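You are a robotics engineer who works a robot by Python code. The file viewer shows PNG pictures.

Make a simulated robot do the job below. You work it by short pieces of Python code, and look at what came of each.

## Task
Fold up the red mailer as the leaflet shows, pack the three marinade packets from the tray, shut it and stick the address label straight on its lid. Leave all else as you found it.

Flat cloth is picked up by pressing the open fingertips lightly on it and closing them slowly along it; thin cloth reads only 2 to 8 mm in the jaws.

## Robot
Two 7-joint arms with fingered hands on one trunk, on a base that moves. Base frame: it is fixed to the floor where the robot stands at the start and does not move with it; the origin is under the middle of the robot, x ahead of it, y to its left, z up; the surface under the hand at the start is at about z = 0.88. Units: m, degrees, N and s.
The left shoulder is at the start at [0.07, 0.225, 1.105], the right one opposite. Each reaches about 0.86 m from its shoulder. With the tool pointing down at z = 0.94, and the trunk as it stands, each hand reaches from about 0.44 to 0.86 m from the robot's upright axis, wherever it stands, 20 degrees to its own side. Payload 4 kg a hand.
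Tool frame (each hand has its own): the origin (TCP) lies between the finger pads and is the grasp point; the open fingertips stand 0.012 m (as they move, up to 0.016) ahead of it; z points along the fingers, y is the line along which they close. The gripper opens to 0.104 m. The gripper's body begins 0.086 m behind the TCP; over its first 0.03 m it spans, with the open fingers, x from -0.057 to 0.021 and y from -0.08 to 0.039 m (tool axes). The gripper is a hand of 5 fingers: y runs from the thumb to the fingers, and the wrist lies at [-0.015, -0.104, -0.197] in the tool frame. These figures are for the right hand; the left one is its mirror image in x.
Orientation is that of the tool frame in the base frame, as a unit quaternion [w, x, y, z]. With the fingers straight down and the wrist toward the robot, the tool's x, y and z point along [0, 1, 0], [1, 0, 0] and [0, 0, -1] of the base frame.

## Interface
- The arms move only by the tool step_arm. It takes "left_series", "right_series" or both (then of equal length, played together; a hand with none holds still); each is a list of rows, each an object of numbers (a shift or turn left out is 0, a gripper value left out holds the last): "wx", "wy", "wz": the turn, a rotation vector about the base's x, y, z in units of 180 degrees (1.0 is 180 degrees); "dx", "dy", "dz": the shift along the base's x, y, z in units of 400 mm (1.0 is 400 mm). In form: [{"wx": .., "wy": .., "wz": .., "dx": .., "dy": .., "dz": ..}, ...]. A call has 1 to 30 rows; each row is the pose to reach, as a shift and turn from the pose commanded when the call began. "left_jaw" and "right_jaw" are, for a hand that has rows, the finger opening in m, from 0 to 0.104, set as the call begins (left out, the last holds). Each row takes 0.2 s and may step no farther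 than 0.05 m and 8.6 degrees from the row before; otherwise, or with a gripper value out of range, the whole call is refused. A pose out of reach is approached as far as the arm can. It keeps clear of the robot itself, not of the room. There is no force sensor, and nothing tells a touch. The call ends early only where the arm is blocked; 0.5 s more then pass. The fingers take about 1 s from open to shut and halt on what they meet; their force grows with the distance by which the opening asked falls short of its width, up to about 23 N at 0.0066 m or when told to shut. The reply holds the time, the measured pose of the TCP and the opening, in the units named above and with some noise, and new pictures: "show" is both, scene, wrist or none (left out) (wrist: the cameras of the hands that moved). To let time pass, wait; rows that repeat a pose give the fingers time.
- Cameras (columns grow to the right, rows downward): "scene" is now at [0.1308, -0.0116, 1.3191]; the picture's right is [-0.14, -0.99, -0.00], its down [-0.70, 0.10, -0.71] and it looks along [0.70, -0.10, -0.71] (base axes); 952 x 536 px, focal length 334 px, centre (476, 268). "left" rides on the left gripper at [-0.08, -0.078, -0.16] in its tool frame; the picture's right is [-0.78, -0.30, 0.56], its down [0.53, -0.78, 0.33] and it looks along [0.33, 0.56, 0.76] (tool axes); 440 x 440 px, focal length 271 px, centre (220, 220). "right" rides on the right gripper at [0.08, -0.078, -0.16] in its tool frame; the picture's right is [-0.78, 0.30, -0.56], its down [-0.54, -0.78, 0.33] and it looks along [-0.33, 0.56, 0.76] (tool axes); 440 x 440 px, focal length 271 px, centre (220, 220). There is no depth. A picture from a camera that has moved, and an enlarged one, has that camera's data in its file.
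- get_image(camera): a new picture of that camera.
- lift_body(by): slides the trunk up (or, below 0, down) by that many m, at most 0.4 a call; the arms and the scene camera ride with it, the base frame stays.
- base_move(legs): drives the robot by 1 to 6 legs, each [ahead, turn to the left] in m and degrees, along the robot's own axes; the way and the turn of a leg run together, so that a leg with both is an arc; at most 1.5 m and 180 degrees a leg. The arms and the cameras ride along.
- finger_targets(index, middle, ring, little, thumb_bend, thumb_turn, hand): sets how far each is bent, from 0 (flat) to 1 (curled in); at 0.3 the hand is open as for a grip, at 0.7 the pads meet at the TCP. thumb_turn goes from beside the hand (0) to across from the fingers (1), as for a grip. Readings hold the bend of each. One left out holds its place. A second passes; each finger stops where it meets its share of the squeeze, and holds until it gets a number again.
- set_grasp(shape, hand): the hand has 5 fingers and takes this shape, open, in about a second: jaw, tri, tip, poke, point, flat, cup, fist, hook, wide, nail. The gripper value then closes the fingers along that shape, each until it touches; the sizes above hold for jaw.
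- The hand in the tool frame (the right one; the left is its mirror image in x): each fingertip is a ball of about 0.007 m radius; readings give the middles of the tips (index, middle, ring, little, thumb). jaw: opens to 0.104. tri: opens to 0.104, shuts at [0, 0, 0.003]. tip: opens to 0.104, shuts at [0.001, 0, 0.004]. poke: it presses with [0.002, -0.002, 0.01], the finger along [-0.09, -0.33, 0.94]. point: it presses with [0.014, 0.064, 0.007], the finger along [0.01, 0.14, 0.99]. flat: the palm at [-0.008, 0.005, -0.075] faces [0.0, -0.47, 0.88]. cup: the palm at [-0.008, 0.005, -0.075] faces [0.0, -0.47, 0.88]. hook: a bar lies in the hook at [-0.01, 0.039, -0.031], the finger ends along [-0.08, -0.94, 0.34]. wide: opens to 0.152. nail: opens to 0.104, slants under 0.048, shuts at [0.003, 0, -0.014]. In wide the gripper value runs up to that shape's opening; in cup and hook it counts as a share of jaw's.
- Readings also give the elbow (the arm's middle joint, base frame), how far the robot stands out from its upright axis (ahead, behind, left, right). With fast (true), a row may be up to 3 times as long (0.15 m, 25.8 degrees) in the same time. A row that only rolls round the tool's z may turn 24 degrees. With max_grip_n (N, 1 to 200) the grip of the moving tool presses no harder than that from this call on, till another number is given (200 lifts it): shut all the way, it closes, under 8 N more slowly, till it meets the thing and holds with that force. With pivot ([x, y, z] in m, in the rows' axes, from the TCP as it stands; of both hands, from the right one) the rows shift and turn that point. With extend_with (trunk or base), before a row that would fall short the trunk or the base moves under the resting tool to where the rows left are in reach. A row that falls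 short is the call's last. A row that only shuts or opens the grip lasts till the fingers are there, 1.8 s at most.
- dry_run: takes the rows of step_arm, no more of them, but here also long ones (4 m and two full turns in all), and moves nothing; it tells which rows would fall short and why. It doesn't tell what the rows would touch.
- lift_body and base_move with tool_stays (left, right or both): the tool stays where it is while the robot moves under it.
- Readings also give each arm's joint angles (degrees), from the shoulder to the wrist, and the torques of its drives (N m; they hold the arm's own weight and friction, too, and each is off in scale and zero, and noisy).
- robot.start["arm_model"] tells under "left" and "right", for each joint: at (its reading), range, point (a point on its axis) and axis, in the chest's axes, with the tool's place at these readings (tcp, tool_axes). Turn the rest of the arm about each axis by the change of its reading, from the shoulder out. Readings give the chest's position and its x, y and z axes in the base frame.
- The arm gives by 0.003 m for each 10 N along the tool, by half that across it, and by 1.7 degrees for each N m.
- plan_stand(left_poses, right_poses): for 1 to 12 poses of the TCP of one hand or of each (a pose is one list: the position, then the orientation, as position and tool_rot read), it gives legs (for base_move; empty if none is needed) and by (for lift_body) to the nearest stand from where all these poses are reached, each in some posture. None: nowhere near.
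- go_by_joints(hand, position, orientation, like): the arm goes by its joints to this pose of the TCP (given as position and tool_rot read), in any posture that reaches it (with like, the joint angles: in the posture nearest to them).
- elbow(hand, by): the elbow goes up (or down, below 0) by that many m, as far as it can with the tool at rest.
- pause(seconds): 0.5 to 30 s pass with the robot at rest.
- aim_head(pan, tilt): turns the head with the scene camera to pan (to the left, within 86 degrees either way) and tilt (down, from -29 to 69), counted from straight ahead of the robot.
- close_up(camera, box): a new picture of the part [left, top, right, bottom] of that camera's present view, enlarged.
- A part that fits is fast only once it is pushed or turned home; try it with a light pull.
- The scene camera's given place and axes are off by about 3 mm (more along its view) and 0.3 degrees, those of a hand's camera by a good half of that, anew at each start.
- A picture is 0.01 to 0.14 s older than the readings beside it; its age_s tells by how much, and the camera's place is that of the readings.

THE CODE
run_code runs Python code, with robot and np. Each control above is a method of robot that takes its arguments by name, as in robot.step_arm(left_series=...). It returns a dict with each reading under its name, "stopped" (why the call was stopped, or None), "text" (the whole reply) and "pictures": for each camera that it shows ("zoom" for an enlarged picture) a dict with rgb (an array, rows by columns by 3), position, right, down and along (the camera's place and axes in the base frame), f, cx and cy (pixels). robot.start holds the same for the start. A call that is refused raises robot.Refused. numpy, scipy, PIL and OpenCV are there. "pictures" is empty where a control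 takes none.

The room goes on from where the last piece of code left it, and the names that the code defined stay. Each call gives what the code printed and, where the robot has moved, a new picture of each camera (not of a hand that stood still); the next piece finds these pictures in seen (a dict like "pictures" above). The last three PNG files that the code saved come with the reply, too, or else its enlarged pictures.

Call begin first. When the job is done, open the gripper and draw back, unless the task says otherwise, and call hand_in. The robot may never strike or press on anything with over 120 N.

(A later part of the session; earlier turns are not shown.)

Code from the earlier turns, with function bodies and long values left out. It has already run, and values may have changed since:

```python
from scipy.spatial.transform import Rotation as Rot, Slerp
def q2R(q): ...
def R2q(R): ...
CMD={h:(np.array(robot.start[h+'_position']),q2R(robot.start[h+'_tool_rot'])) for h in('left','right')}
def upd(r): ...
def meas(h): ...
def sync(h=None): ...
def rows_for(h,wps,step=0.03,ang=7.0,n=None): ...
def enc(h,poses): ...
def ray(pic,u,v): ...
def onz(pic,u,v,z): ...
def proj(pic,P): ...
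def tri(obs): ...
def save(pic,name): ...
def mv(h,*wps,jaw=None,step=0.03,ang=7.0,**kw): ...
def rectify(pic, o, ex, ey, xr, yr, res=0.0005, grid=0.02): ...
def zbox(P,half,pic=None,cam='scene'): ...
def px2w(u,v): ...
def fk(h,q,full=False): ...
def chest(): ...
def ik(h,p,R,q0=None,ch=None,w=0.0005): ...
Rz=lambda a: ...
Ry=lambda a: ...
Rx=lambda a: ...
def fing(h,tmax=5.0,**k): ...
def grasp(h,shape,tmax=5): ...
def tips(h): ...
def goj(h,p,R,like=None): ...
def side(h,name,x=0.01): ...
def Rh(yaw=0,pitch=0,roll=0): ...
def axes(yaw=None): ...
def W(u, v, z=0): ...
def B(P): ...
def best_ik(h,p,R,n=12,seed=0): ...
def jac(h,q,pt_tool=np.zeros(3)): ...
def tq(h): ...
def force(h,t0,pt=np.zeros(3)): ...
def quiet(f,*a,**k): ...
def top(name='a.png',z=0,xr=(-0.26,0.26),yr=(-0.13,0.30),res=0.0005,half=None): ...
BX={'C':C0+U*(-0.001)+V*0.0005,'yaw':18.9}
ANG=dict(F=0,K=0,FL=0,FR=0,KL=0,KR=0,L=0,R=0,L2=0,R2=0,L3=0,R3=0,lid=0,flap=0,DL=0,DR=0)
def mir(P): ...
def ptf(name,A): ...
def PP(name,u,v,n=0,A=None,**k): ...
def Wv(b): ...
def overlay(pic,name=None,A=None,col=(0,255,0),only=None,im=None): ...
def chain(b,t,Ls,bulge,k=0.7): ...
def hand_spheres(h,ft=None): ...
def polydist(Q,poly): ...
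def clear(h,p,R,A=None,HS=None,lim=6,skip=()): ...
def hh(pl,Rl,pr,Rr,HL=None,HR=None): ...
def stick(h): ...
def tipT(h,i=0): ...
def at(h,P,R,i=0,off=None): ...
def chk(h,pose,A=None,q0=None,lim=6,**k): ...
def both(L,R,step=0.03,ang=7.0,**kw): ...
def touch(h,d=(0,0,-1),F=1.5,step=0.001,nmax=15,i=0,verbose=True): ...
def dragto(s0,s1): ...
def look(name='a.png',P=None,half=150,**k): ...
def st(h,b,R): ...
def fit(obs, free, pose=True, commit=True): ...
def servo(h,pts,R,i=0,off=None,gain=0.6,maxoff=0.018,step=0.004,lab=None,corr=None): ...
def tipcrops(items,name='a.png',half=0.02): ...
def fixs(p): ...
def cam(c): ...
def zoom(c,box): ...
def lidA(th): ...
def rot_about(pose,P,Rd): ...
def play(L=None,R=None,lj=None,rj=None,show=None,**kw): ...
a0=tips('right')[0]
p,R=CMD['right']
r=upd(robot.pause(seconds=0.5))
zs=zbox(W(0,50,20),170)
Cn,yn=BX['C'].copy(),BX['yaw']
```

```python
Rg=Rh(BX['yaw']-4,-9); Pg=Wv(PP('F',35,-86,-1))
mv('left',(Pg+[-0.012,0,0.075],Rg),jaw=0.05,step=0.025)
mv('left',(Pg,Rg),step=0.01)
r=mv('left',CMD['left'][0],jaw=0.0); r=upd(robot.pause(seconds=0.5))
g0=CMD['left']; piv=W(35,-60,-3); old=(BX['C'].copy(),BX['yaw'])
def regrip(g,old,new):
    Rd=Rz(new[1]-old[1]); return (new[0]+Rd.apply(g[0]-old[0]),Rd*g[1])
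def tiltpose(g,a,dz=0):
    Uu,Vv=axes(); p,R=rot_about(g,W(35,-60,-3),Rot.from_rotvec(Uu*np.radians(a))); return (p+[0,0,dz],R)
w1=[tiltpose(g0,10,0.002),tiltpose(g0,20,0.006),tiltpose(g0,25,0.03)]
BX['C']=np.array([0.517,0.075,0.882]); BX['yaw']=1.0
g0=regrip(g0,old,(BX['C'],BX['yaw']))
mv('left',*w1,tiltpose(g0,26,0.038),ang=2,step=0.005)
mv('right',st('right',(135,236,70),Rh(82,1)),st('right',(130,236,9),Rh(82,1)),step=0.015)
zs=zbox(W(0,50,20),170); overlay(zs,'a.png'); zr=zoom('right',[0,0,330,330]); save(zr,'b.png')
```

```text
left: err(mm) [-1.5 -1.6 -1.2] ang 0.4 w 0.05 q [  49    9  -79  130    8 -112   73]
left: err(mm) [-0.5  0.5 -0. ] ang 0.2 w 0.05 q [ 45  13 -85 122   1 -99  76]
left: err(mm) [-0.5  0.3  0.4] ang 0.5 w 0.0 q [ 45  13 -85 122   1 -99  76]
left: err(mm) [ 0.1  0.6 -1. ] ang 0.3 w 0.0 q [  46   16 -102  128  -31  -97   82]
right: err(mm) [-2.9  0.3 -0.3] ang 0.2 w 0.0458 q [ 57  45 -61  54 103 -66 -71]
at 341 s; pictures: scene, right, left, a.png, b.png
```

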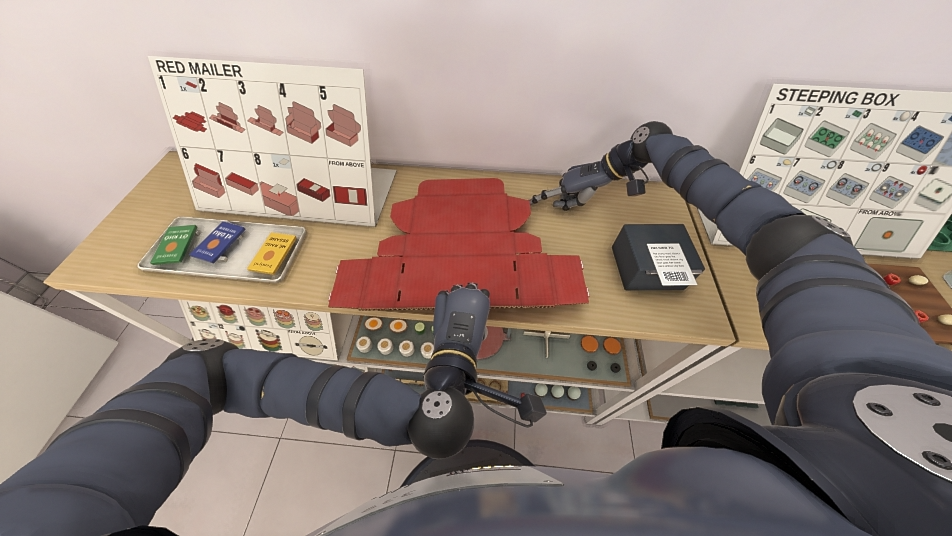

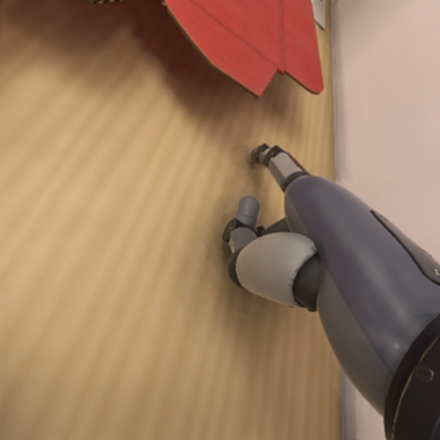

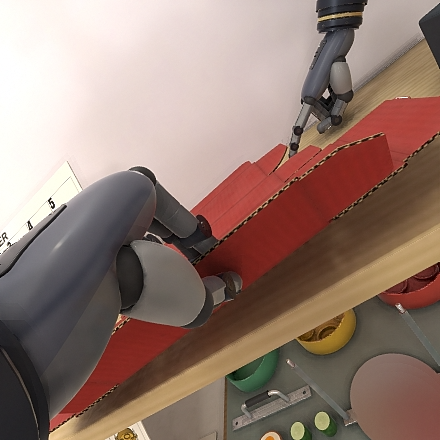

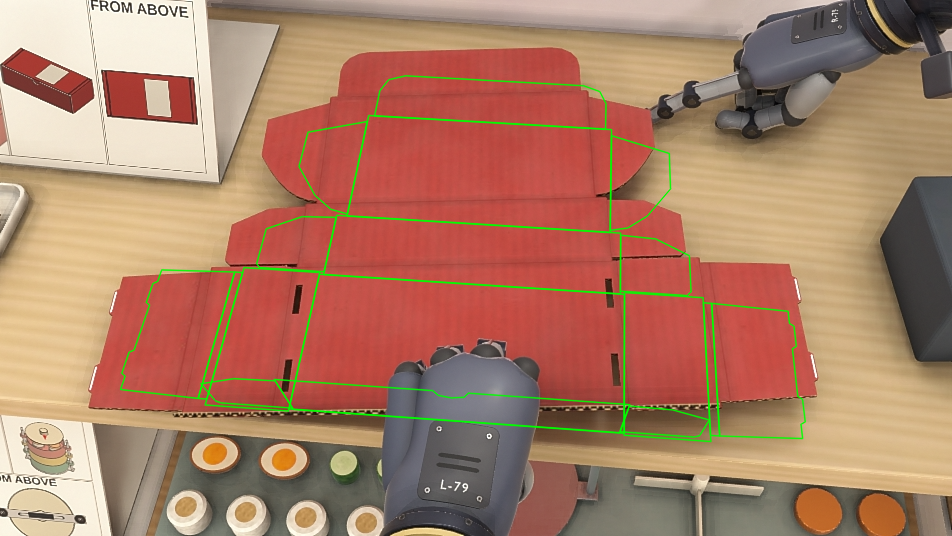

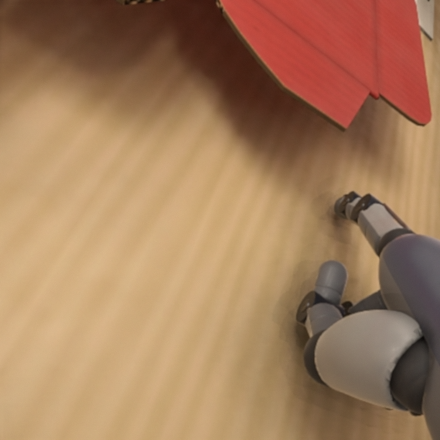

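```python
P,e=tri([(zs,588,90),(zr,377,97)]); print(B(P),e)
g0=rot_about(g0,g0[0],Rz(-3.5))
mv('left',tiltpose(g0,26,0.038),ang=1)
mv('right',st('right',(90,238,14),Rh(84,-3)),st('right',(66,238,30),Rh(84,-16)),st('right',(58,237,48),Rh(84,-27)),step=0.005,ang=2.5)
mv('left',tiltpose(g0,11,0.002),ang=2,step=0.004)
zs=zbox(W(0,50,20),170); overlay(zs,'a.png');
```

```text
[ 78.2 220.2  44.2] [0.001389073347782531, 0.0013890733477823867]
left: err(mm) [ 0.2 -0.9 -0.1] ang 0.4 w 0.0 q [  48   17 -103  129  -29  -94   80]
right: err(mm) [-1.3 -1.   1. ] ang 0.3 w 0.0458 q [ 50  34 -46  40 123 -66 -94]
left: err(mm) [-0.  -0.4 -0. ] ang 0.4 w 0.0 q [ 48  17 -96 125 -10 -90  78]
at 349 s; pictures: scene, right, left, a.png
```

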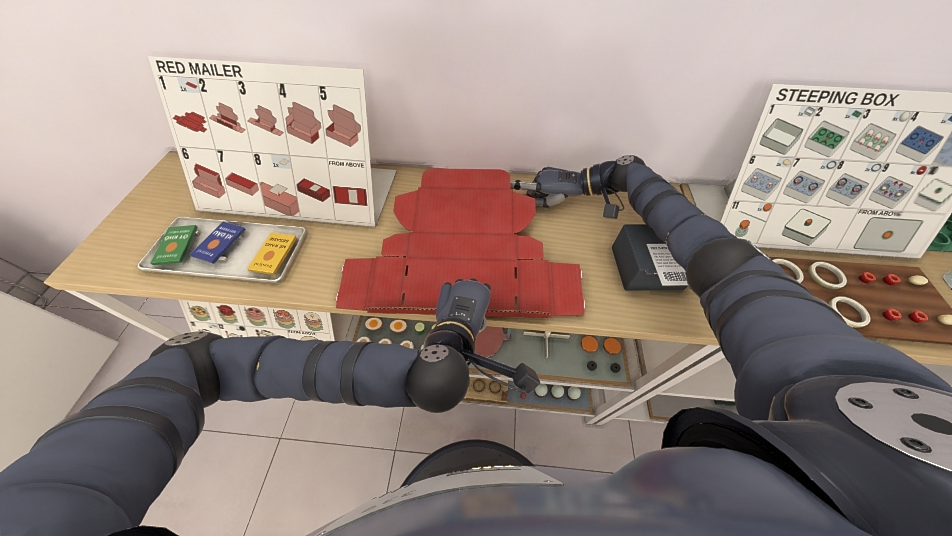

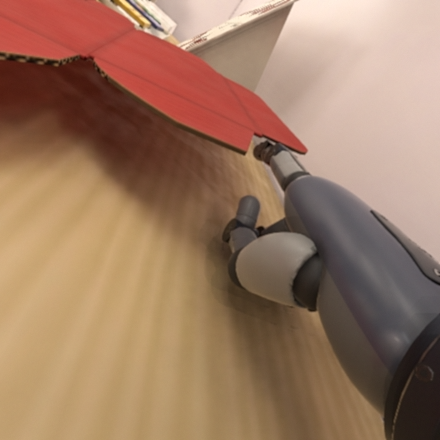

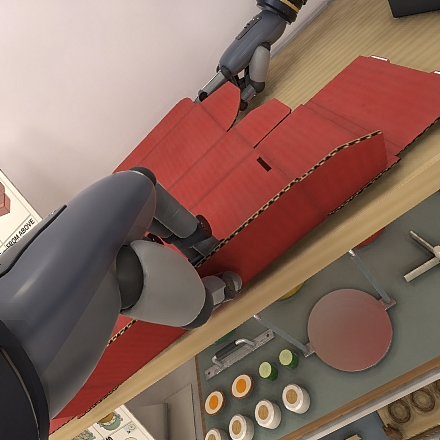

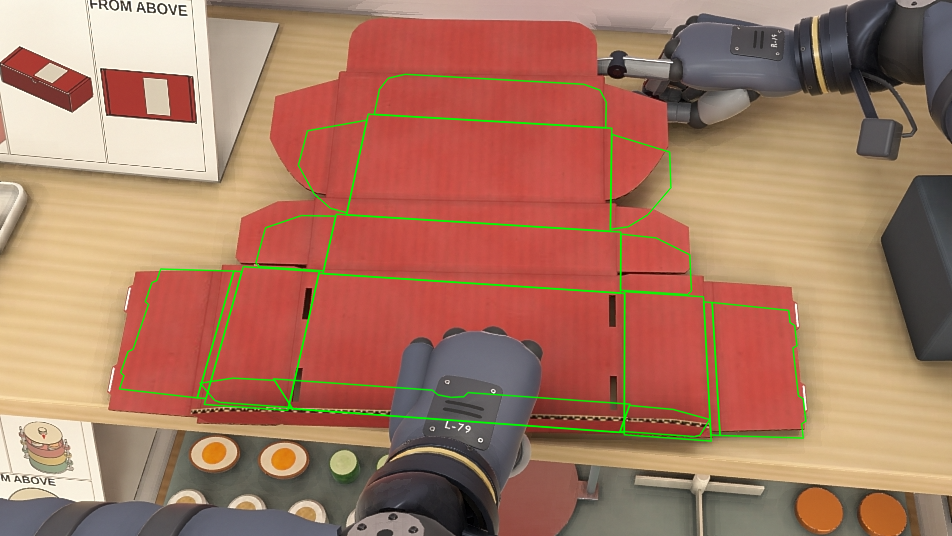

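```python
r=mv('left',CMD['left'][0],jaw=0.104); r=upd(robot.pause(seconds=0.5)); print(B(tips('left')))
Rpin=Rh(0,-14); o=tipT('left',1)
chk('left',at('left',W(42,2,7),Rpin,off=o),dict(F=80),lim=15)
mv('left',at('left',W(42,2,32),Rpin,off=o),step=0.008,ang=3); t0=tq('left')
for z in [20,12,6,2,-1]:
    quiet(mv,'left',at('left',W(42,2,z),Rpin,off=o),step=0.003); print(z,B(tips('left'))[[0,1,2]].ravel(),force('left',t0,o).round(1))
zs=zbox(W(0,50,20),170); save(zs,'a.png');
```

```text
left: err(mm) [-0.2 -0.3  0.1] ang 0.3 w 0.0957 q [ 48  17 -96 125 -10 -90  78]
[[  48.3  -13.5   47.4]
 [  31.9   -9.5   46.6]
 [  15.3   -9.    52. ]
 [  -0.2  -15.6   68.3]
 [  27.4 -122.6    8.5]]
left ik 0.0 0.0 [ 45.  11. -93. 116.  -6. -92.  81.] marg 23.0 {'base': ('mid3', -0.9), 'F': ('palm', 14.1), 'table': ('mid3', 2.0)}
left: err(mm) [ 1.1 -1.   0. ] ang 0.4 w 0.0957 q [ 47  10 -91 119  -3 -96  80]
20 [59.5  0.2 20.8 42.7  2.2 19.4 26.1  1.4 24.5] [0.2 0.3 0.6]
12 [58.9 -0.3 16.2 42.6  2.4 16.7 25.5  0.8 19.9] [0.6 0.8 2.9]
6 [59.9 -0.  11.1 43.3  2.6 10.4 26.5  1.1 14.8] [1.6 0.3 3.8]
2 [60.2  0.1  8.2 43.   1.3  7.9 26.8  1.2 11.9] [ 2.3 -0.6  4.9]
-1 [59.9 -0.8  7.4 43.4  2.2  8.  26.5  0.1 11.2] [1.8 0.  8.8]
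at 361 s; pictures: scene, right, left, a.png
```

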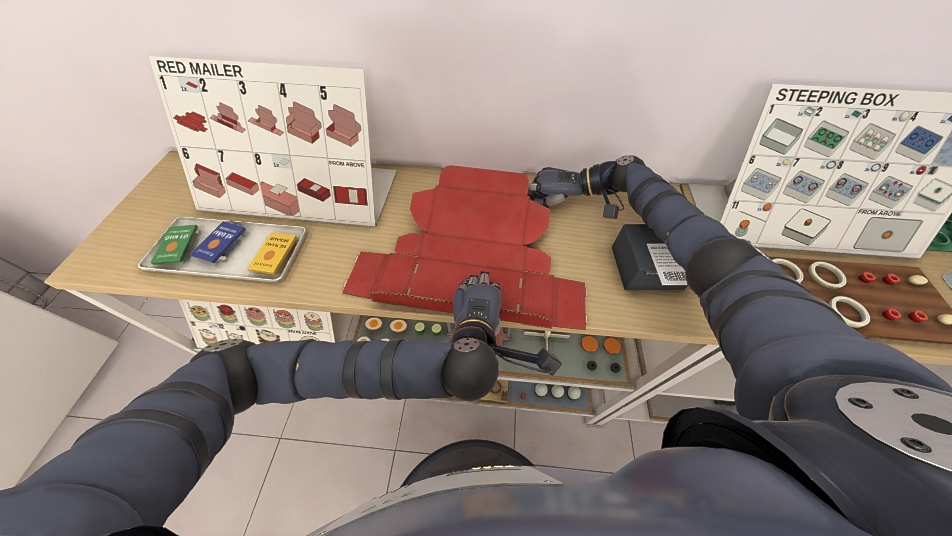

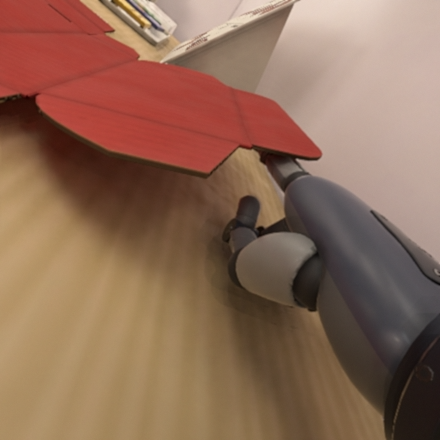

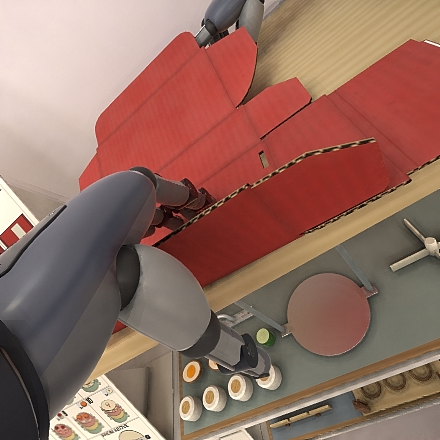

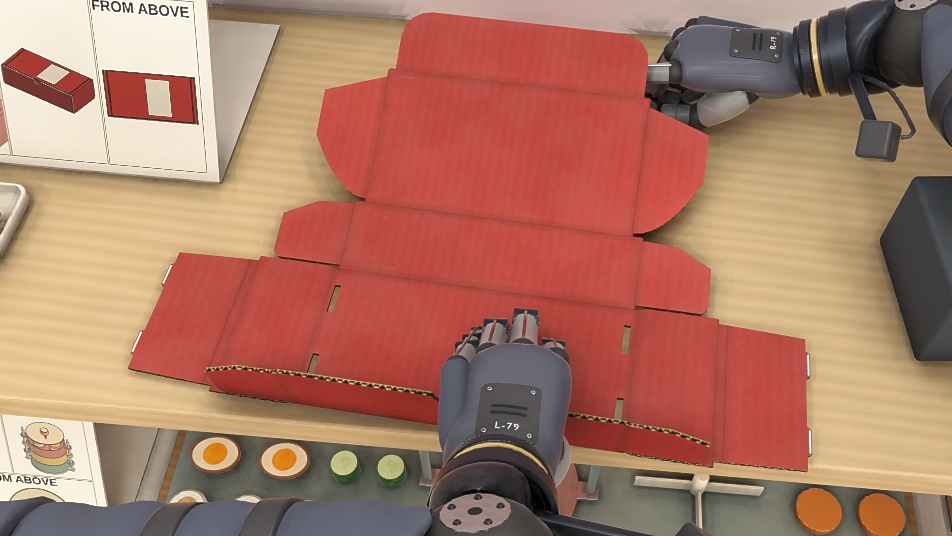

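```python
ANG.update(K=12,lid=8,flap=0)
fit([(zs,'base',-106,29.5,334,298),(zs,'base',106,29.5,626,339),(zs,'R3',230,-50.5,807,469,0.5),(zs,'L3',-230,-50.5,129,368,0.5),(zs,'lid',101.5,221,649,99,0.5),(zs,'lid',-101.5,221,388,68,0.5),(zs,'K',109.5,112.5,642,238,0.5),(zs,'K',-109.5,112.5,356,202,0.5),(zs,'FR',161,-95,710,443),(zs,'FL',-161,-95,207,369)],['F','K','lid'])
print(B(tips('right')[0]),B(tips('left')[:3]))
quiet(mv,'left',CMD['left'][0]+[0,0,-0.003],step=0.002)
overlay(zs,'a.png')
def lidA(th):
    k=min(1,th/29); return dict(K=th,lid=21*k,flap=3*k)
q=None; yb=BX['yaw']
for th,yaw,pit in [(15,90,-27),(25,90,-28),(45,92,-28),(70,95,-28),(90,98,-28),(105,98,-27),(120,98,-25)]:
    A=lidA(th); b=PP('flap',58,238,-9.5,**A); ps=st('right',b,Rh(yaw+yb,pit)); print(th,b.round(),hh(*meas('left'),*ps)); q=chk('right',ps,A,q0=q)
print(clear('left',*meas('left'),lidA(120),lim=20))
```

```text
C [0.5137 0.0697 0.882 ] yaw -3.8 {'F': 83.1, 'K': 12.4, 'lid': 13.8} res 1.6
[ 34.2 235.8  52.1] [[54.3  7.1  7.4]
 [37.5  8.8  8. ]
 [20.9  5.2 11.2]]
15 [ 58. 228.  61.] (216.1, 'idx3', 'th3')
right ik 0.0 0.0 [ 49.  38. -46.  44. 123. -69. -93.] marg 41.0 {'flap': ('idx1', -6.7), 'disp': ('cam', 12.1)}
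25 [ 58. 205. 103.] (204.3, 'idx3', 'th3')
right ik 0.0 0.0 [ 45.  45. -45.  61. 125. -65. -85.] marg 39.0 {'flap': ('idx1', -3.5)}
45 [ 58. 155. 151.] (176.0, 'mid1', 'idx3')
right ik 0.0 0.0 [ 42.  54. -44.  79. 125. -60. -76.] marg 39.0 {'flap': ('idx1', 1.6)}
70 [ 58.  82. 179.] (137.9, 'mid1', 'idx3')
right ik 0.0 0.0 [ 37.  63. -43.  97. 128. -54. -71.] marg 36.0 {'DR': ('th3', 5.1)}
90 [ 58.  19. 177.] (94.5, 'mid1', 'idx3')
right ik 0.0 0.0 [ 31.  69. -43. 109. 129. -49. -72.] marg 35.0 {'flap': ('idx3', 5.6), 'DR': ('th2', -3.2)}
105 [ 58. -26. 161.] (58.7, 'palm', 'idx3')
right ik 0.0 0.0 [ 25.  74. -44. 117. 129. -42. -72.] marg 27.0 {'lid': ('idx3', 4.3), 'flap': ('idx3', 2.8), 'DR': ('th2', -7.2)}
120 [ 58. -65. 134.] (24.7, 'palm', 'idx3')
right ik 0.0 0.0 [ 21.  77. -47. 123. 125. -35. -72.] marg 21.0 {'lid': ('idx3', 1.9), 'flap': ('idx3', 0.0), 'DR': ('mid1', -2.3)}
{'base': ('mid3', -0.1), 'F': ('palm', 11.1), 'K': ('mid2', 18.4), 'lid': ('mid1', 5.2), 'flap': ('palm', 17.5), 'table': ('mid3', 2.8)}
at 364 s; pictures: scene, right, a.png
```

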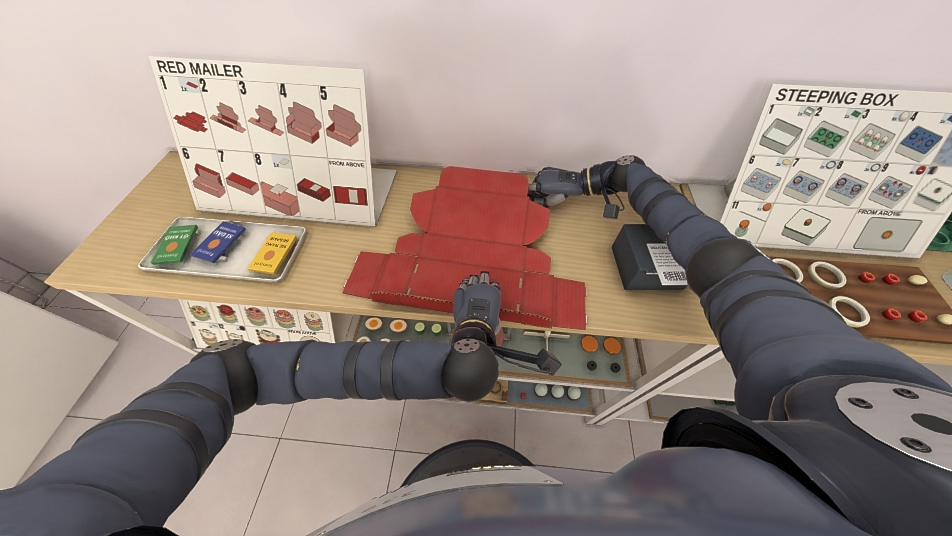

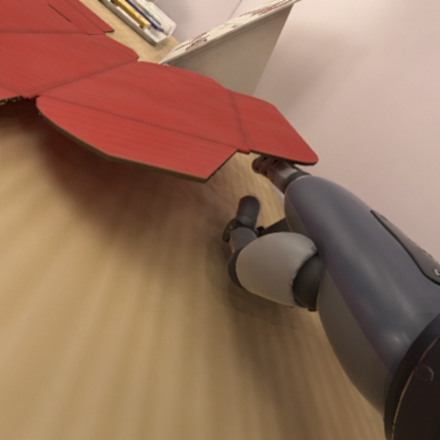

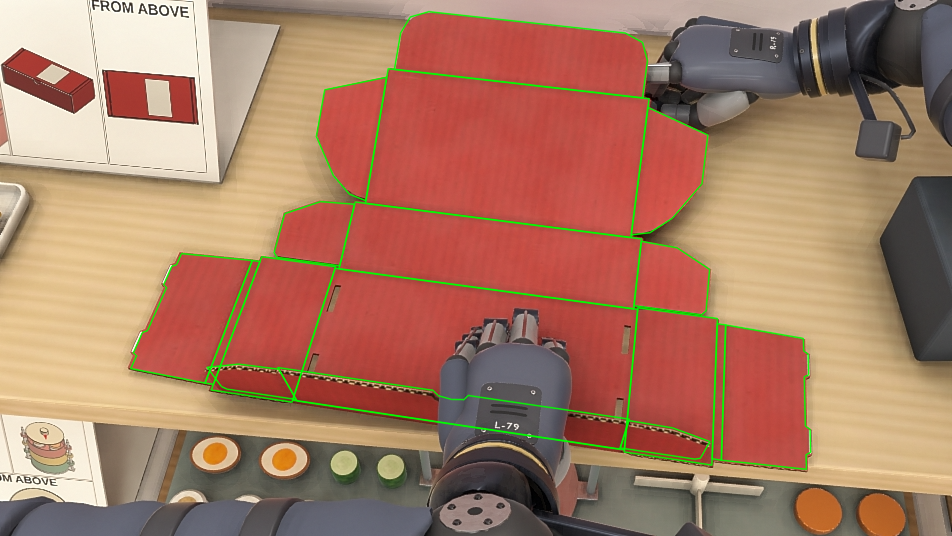

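```python
def lidA(th): return dict(K=th,lid=min(25,th*1.1),flap=2)
wps=[]
for th,yaw,pit,u in [(15,89,-27,45),(22,90,-28,52),(30,91,-28,58),(38,92,-28,60),(45,92,-28,62)]:
    wps.append(st('right',PP('flap',u,238,-11,**lidA(th)),Rh(yaw+yb,pit)))
mv('right',*wps,step=0.008)
ANG.update(lidA(45)); print(B(tips('right')[0]),B(tips('left')[:3]))
zs=zbox(W(0,50,60),170); overlay(zs,'a.png'); zr=cam('right'); overlay(zr,'b.png');
```

```text
right: err(mm) [-0.   0.3  1.3] ang 0.2 w 0.0464 q [ 42  56 -45  82 127 -59 -76]
[ 63.7 142.3 151.3] [[54.1  7.8  8. ]
 [38.5  7.8  6.1]
 [20.8  5.9 11.8]]
at 372 s; pictures: scene, right, a.png, b.png
```

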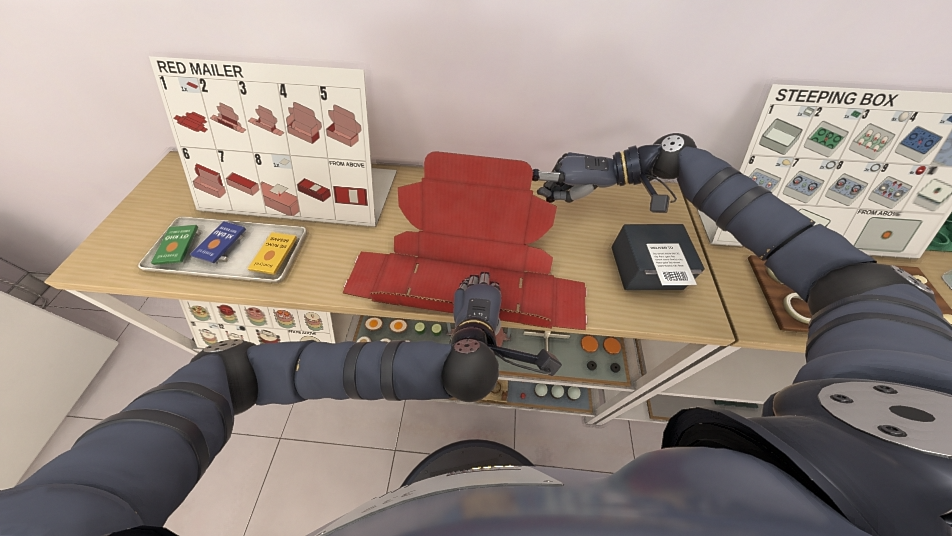

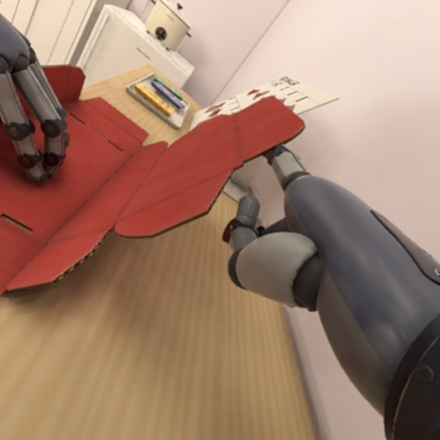

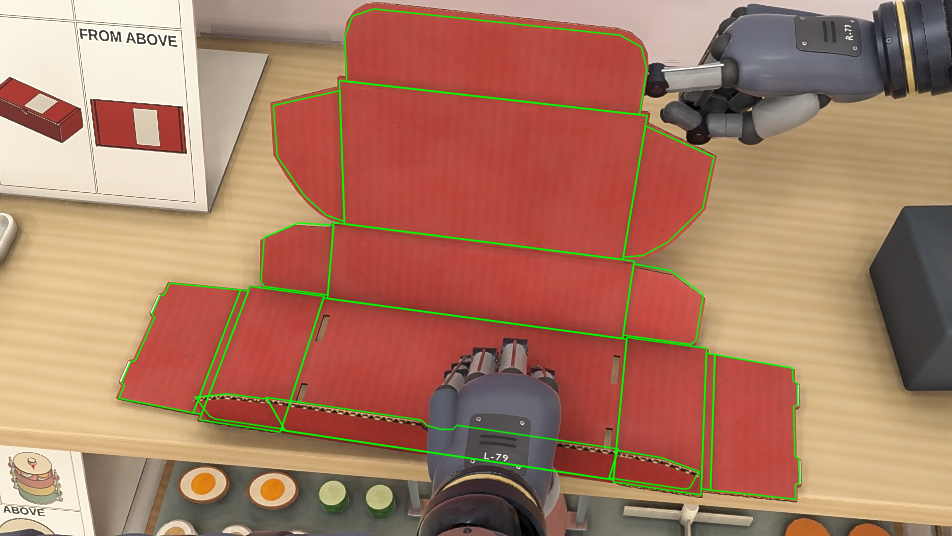

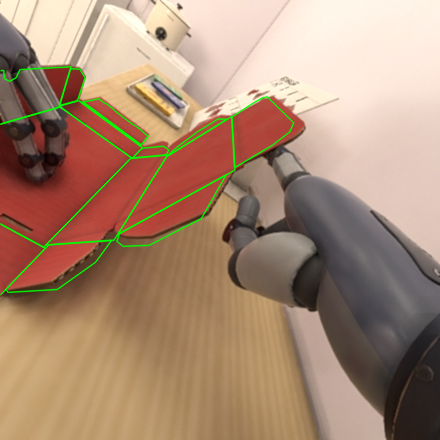

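```python
def lidA(th): return dict(K=th,lid=22,flap=2)
wps=[];q=None
for th,yaw,pit,u in [(55,95,-26,65),(65,97,-25,68),(75,100,-24,70),(85,102,-22,72),(95,102,-20,72),(105,102,-18,72),(113,100,-16,72),(120,100,-15,72)]:
    ps=st('right',PP('flap',u,238,-10,**lidA(th)),Rh(yaw+yb,pit)); wps.append(ps); print(th,hh(*meas('left'),*ps)); q=chk('right',ps,lidA(th),q0=q)
mv('right',*wps[:5],step=0.008)
ANG.update(lidA(95)); print(B(tips('right')[0]),B(tips('left')[:3]))
zs=zbox(W(0,20,80),170); overlay(zs,'a.png'); zr=cam('right'); overlay(zr,'b.png');
```

```text
55 (155.9, 'mid1', 'idx3')
right ik 0.0 0.0 [ 43.  59. -46.  86. 126. -61. -73.] marg 38.0 {'lid': ('idx3', 4.1), 'flap': ('idx3', -4.1)}
65 (141.4, 'mid1', 'idx3')
right ik 0.0 0.0 [ 42.  62. -46.  92. 126. -60. -71.] marg 38.0 {'lid': ('idx3', 5.0), 'flap': ('idx3', -4.8)}
75 (122.0, 'idx1', 'idx3')
right ik 0.0 0.0 [ 41.  65. -46.  97. 127. -60. -71.] marg 37.0 {'flap': ('idx3', -5.3)}
85 (101.1, 'idx1', 'idx3')
right ik 0.0 0.0 [ 40.  68. -46. 104. 126. -59. -69.] marg 38.0 {'flap': ('idx3', -5.5)}
95 (79.5, 'palm', 'idx3')
right ik 0.0 0.0 [ 38.  72. -47. 111. 124. -55. -66.] marg 33.0 {'flap': ('idx3', -5.6)}
105 (58.8, 'palm', 'idx3')
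right ik 0.0 0.0 [ 36.  75. -48. 117. 121. -51. -64.] marg 27.0 {'flap': ('idx3', -5.5)}
113 (42.1, 'palm', 'idx3')
right ik 0.0 0.0 [ 34.  79. -50. 123. 117. -45. -59.] marg 21.0 {'flap': ('idx3', -5.3)}
120 (25.8, 'palm', 'idx3')
right ik 0.0 0.0 [ 32.  80. -52. 126. 114. -42. -58.] marg 18.0 {'flap': ('idx3', -5.0)}
right: err(mm) [-0.8  0.5  0.1] ang 0.4 w 0.0491 q [ 38  73 -47 112 124 -54 -66]
[ 73.3  -2.7 175.2] [[54.   7.9  8.4]
 [38.4  8.   6.5]
 [20.7  6.  12.2]]
at 380 s; pictures: scene, right, a.png, b.png
```

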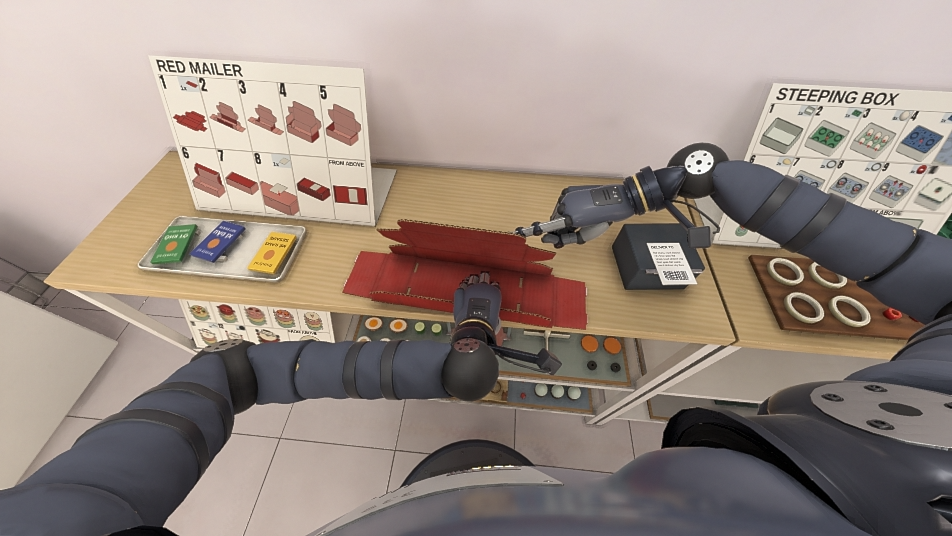

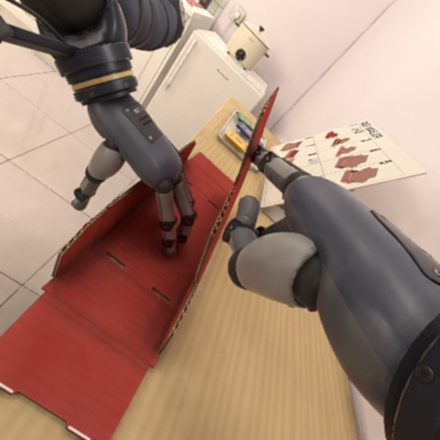

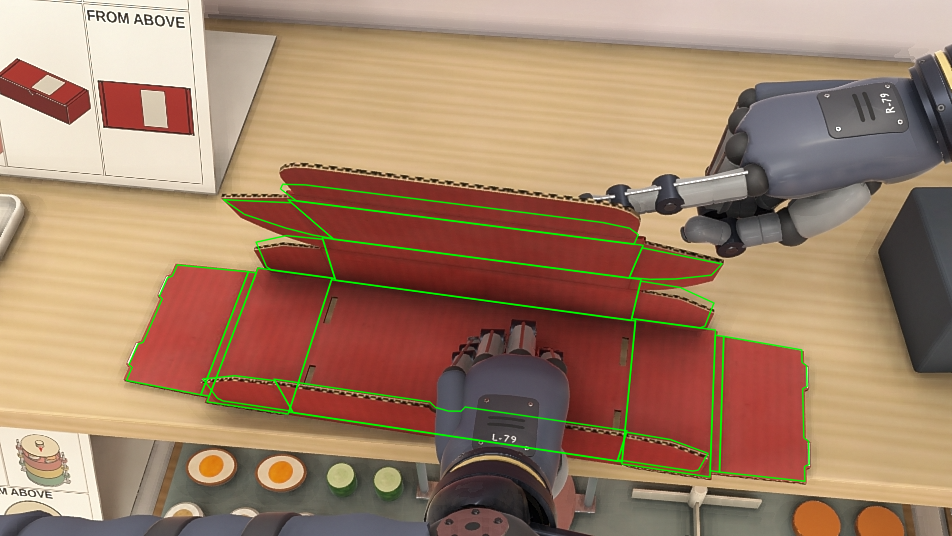

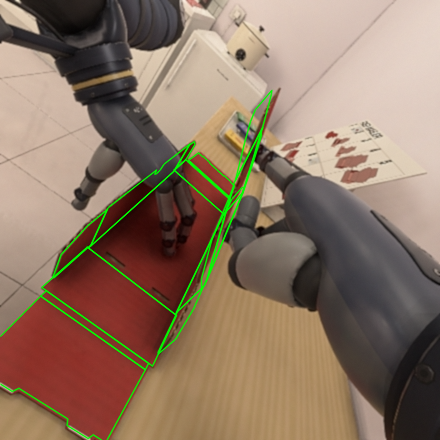

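```python
fit([(zs,'KL',-161,95,255,249),(zs,'KR',161,95,712,312),(zs,'DL',-148.5,198,222,196),(zs,'DR',148.5,198,722,261),(zs,'flap',-77,271,298,165),(zs,'flap',77,271,612,205)],['K','lid','flap'],pose=False)
```

```text
C [0.5137 0.0697 0.882 ] yaw -3.8 {'K': 105.7, 'lid': 4.2, 'flap': 3.5} res 9.2
at 380 s; pictures: none, as the robot has not moved
```

```python
def lidA(th): return dict(K=th,lid=8,flap=2)
print(PP('flap',72,238,-10,**lidA(104)))
wps=[st('right',PP('flap',72,238,-10,**lidA(th)),Rh(102+yb,-18)) for th in (108,113,117)]
mv('right',*wps,step=0.006)
ANG.update(lidA(117)); zr=cam('right'); overlay(zr,'b.png')
wps=[st('right',PP('flap',72,238,n,K=th,lid=l,flap=0),Rh(102+yb,-18)) for th,l,n in ((108,6,-10),(98,3,-10),(88,0,-12),(80,0,-20))]
mv('right',*wps,step=0.008)
ANG.update(K=88,lid=0,flap=0)
zs=zbox(W(0,20,80),170); overlay(zs,'a.png'); zr=cam('right'); overlay(zr,'c.png');
```

```text
[ 72.       3.9075 174.5188]
right: err(mm) [-1.3 -0.6  0.7] ang 0.3 w 0.0466 q [ 34  77 -48 119 122 -49 -63]
right: err(mm) [-1.   0.4  2.5] ang 0.3 w 0.0458 q [ 50  58 -47  87 120 -71 -69]
at 390 s; pictures: scene, right, b.png, a.png, c.png
```

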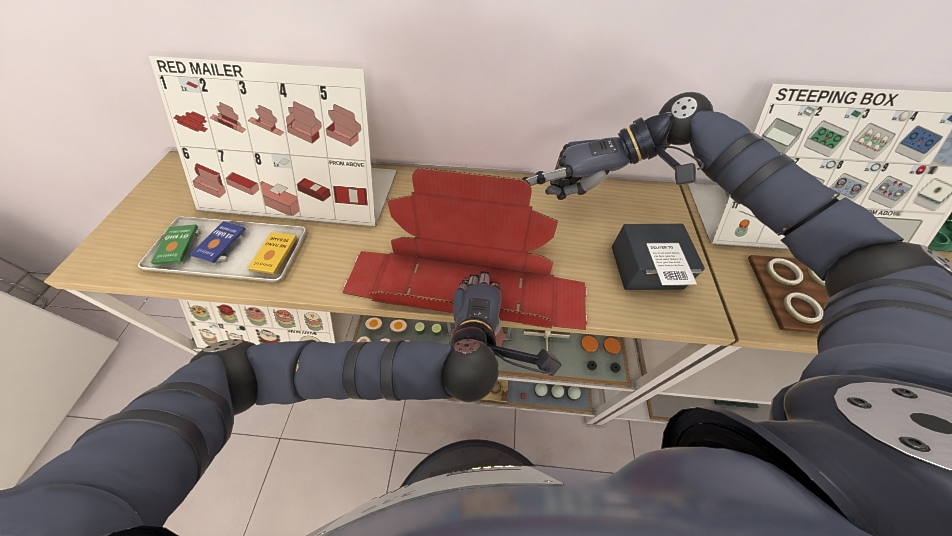

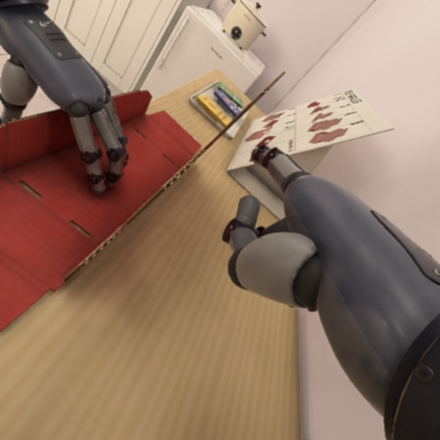

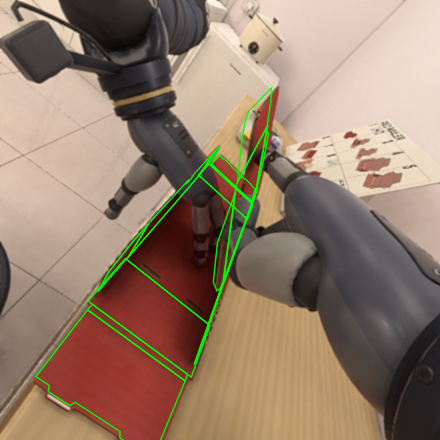

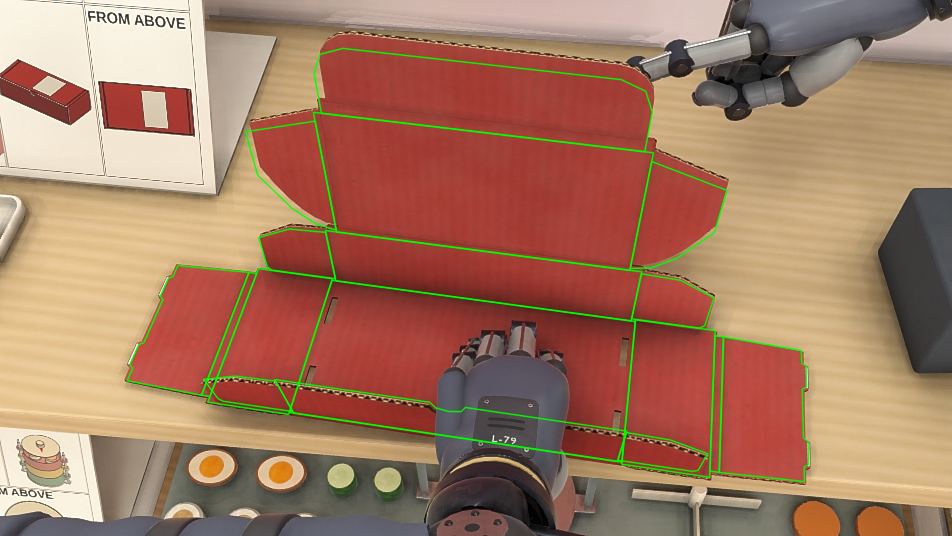

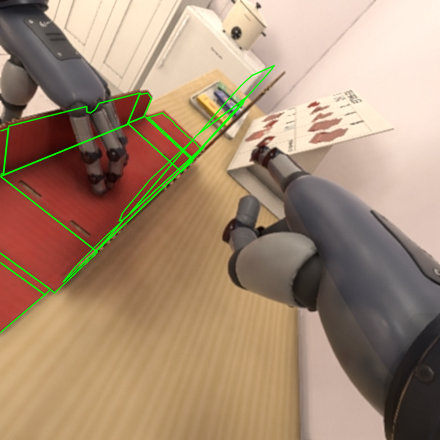

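```python
Rr=Rh(102+yb,-18)
wps=[st('right',PP('flap',72,238,-10,K=th,lid=l,flap=2),Rr) for th,l in ((88,0),(98,3),(108,6),(116,8),(122,8))]
print(hh(*meas('left'),*wps[-1]),clear('left',*meas('left'),dict(K=122,lid=8),lim=20))
mv('right',*wps,step=0.008)
wps=[st('right',PP('flap',72,238,n,K=th,lid=l,flap=0),Rr) for th,l,n in ((110,6,-10),(98,3,-10),(90,0,-12),(82,0,-20))]
mv('right',*wps,step=0.008)
ANG.update(K=90,lid=0,flap=0)
zs=zbox(W(0,20,80),170); overlay(zs,'a.png'); zr=cam('right'); overlay(zr,'c.png');
```

```text
(47.1, 'palm', 'idx3') {'base': ('mid3', -0.4), 'F': ('palm', 11.0), 'K': ('mid2', 17.9), 'lid': ('mid1', 12.6), 'table': ('mid3', 2.5)}
right: err(mm) [-0.7 -1.   1.3] ang 0.4 w 0.0459 q [ 32  78 -48 121 121 -46 -64]
right: err(mm) [-0.5 -0.1  2.9] ang 0.3 w 0.0453 q [ 49  59 -47  88 120 -70 -68]
at 402 s; pictures: scene, right, a.png, c.png
```

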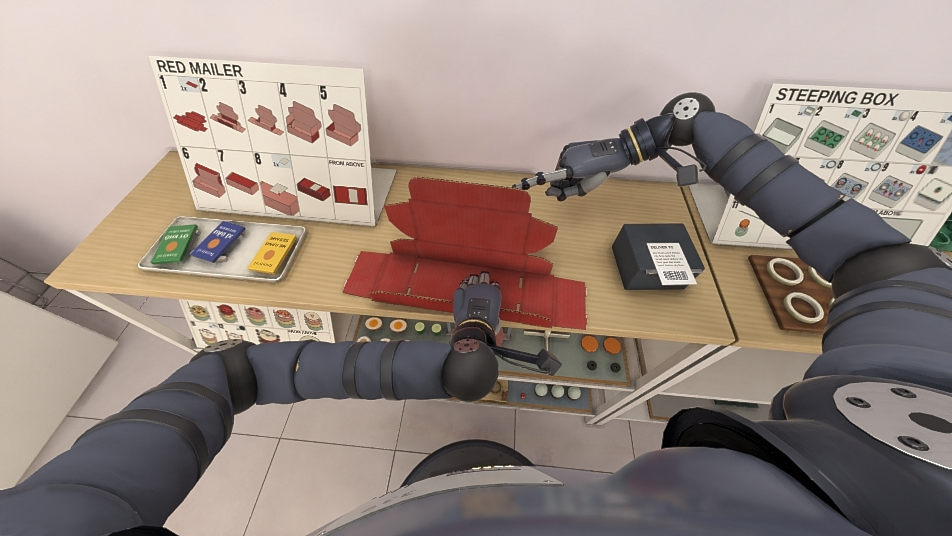

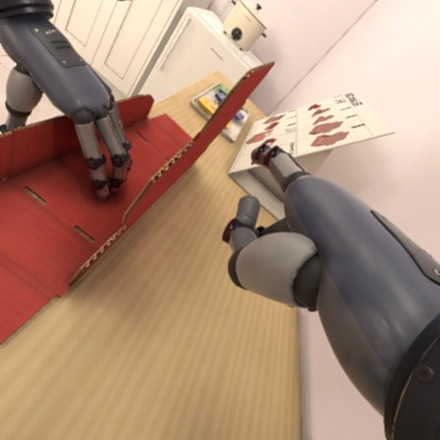

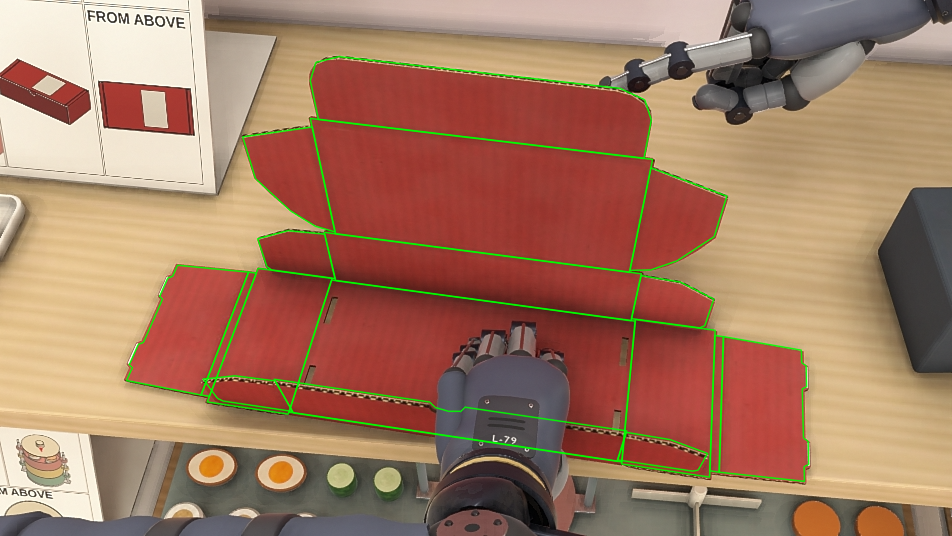

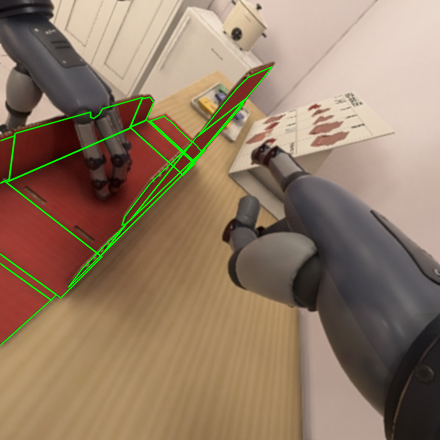

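```python
mv('right',st('right',(210,95,185),Rh(90,-10)),st('right',(230,0,150),Rh(80,0)),step=0.025)
mv('left',CMD['left'][0]+[0,0,0.03],step=0.008)
Rg=Rh(BX['yaw']-5,-7); Pg=Wv(PP('F',8,-82,-1))
print(clear('left',Pg,Rg,lim=12))
mv('left',(Pg+[0,0,0.006],Rg),step=0.008,ang=3)
r=mv('left',Pg,jaw=0.03); r=mv('left',CMD['left'][0],jaw=0.0); r=upd(robot.pause(seconds=0.5))
zs=zbox(W(0,20,60),170); overlay(zs,'a.png')
old=(BX['C'].copy(),BX['yaw']); new=(np.array([0.475,0.072,0.882]),0.0)
mv('left',regrip(CMD['left'],old,new),step=0.004,ang=0.7)
BX['C'],BX['yaw']=new[0].copy(),new[1]
zs=zbox(W(0,20,60),170); overlay(zs,'b.png');
```

```text
right: err(mm) [-1.7  1.   0.6] ang 0.3 w 0.0453 q [ 34 109 -54 123 131 -45 -66]
left: err(mm) [-0.8 -0.8  0.3] ang 0.1 w 0.0949 q [ 46  11 -91 118  -4 -95  80]
{}
left: err(mm) [-1.4 -0.4 -0.1] ang 0.1 w 0.0952 q [ 51  21 -86 126  12 -87  71]
left: err(mm) [ 0.4 -0.3 -0.5] ang 0.1 w 0.0646 q [ 51  21 -87 125  11 -86  71]
left: err(mm) [ 0.3 -0.8 -0.3] ang 0.1 w 0.0 q [ 50  21 -87 125  11 -86  71]
left: err(mm) [ 1.1 -0.5 -0.8] ang 0.3 w 0.0 q [ 47  20 -90 130   5 -95  76]
at 416 s; pictures: scene, right, left, a.png, b.png
```

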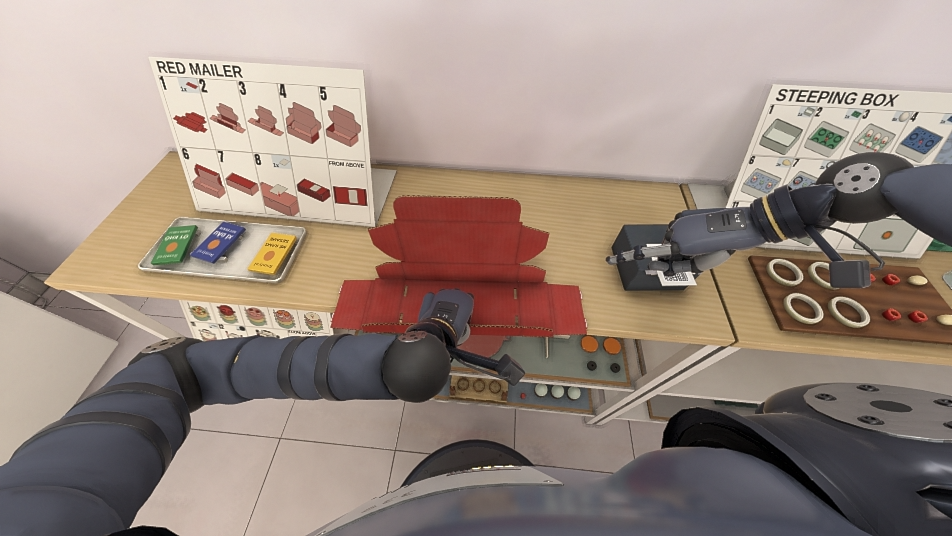

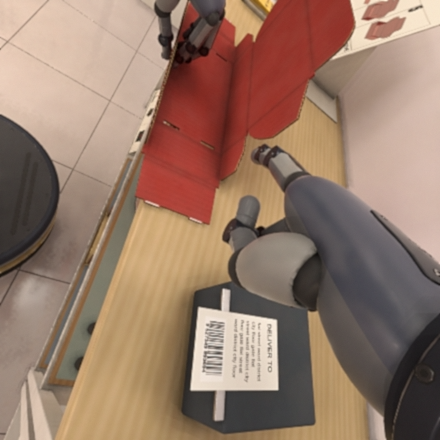

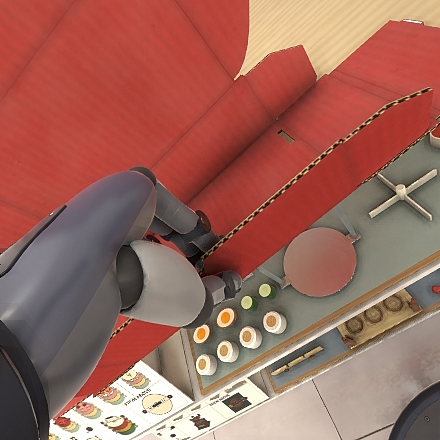

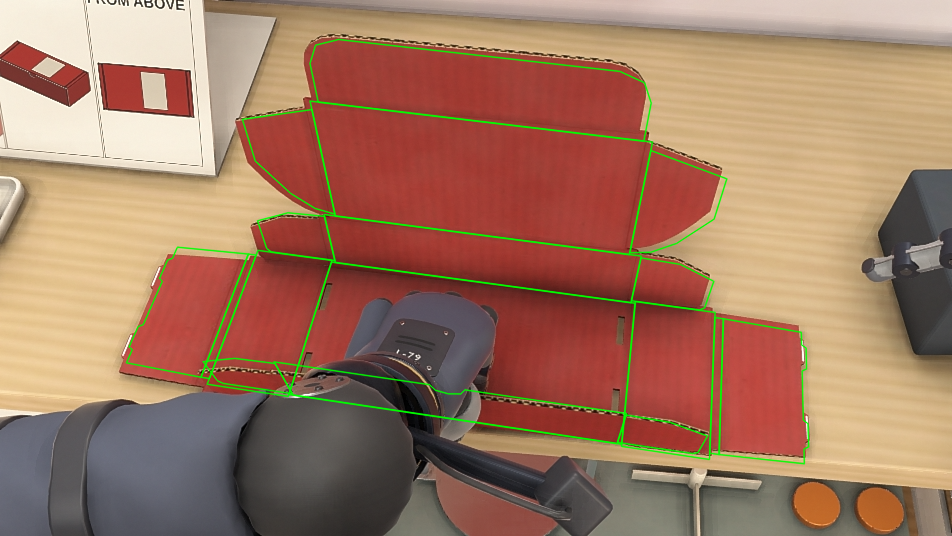

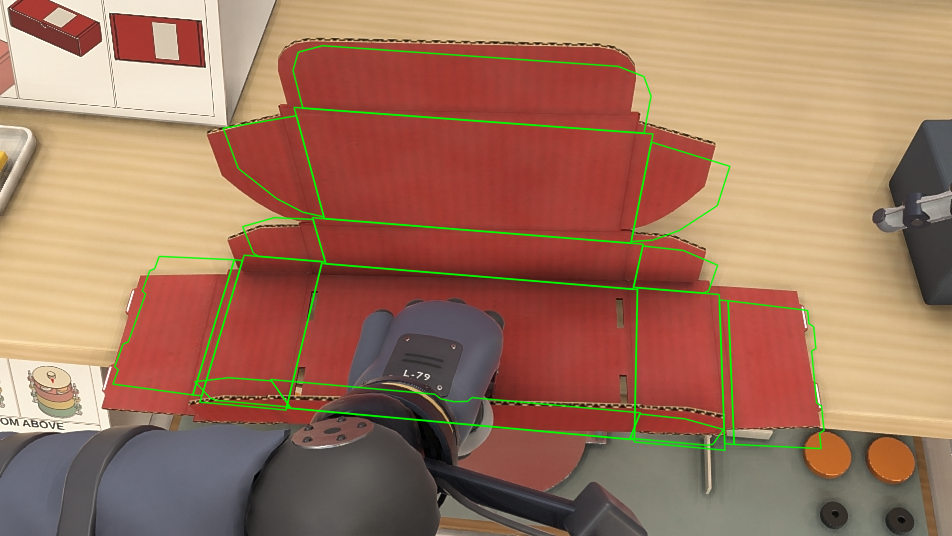

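```python
mv('left',rot_about(CMD['left'],CMD['left'][0],Rz(-3.2)),ang=0.7)
r=mv('left',CMD['left'][0],jaw=0.04); r=upd(robot.pause(seconds=0.5))
mv('left',CMD['left'][0]+[-0.008,0,0.06],step=0.012)
mv('left',(np.array([0.40,0.22,1.03]),Rh(-45,0)),step=0.025)
r=upd(robot.base_move(legs=[[0.0,-16.7],[-0.09,0]],tool_stays='both')); r=upd(robot.pause(seconds=1)); sync()
print(r['robot x, y, heading'],r['left_joint angles'],r['right_joint angles'],meas('left')[0],meas('right')[0])
r=upd(robot.aim_head(pan=8,tilt=52))
zs=zbox(W(0,20,60),160); save(zs,'a.png');
```

```text
left: err(mm) [-0.6 -1.   1.1] ang 0.3 w 0.0 q [ 48  22 -90 131   6 -92  74]
left: err(mm) [-0.6 -1.   1. ] ang 0.3 w 0.0399 q [ 48  22 -90 131   6 -92  74]
left: err(mm) [0.7 0.8 0.9] ang 0.3 w 0.0406 q [  52   19  -84  137   14 -102   73]
left: err(mm) [ 0.1  1.2 -0.2] ang 0.4 w 0.0406 q [ 66  60 -67 136  75 -63  12]
[0.0652, 0.0004, 7.0] [62.3, 76.9, -64.7, 143.2, 75.7, -57.7, 15.2] [33.5, 85.6, -38.7, 118.3, 111.7, -61.0, -49.9] [0.3977 0.2215 1.0288] [ 0.4939 -0.2561  1.0072]
at 428 s; pictures: scene, left, a.png
```

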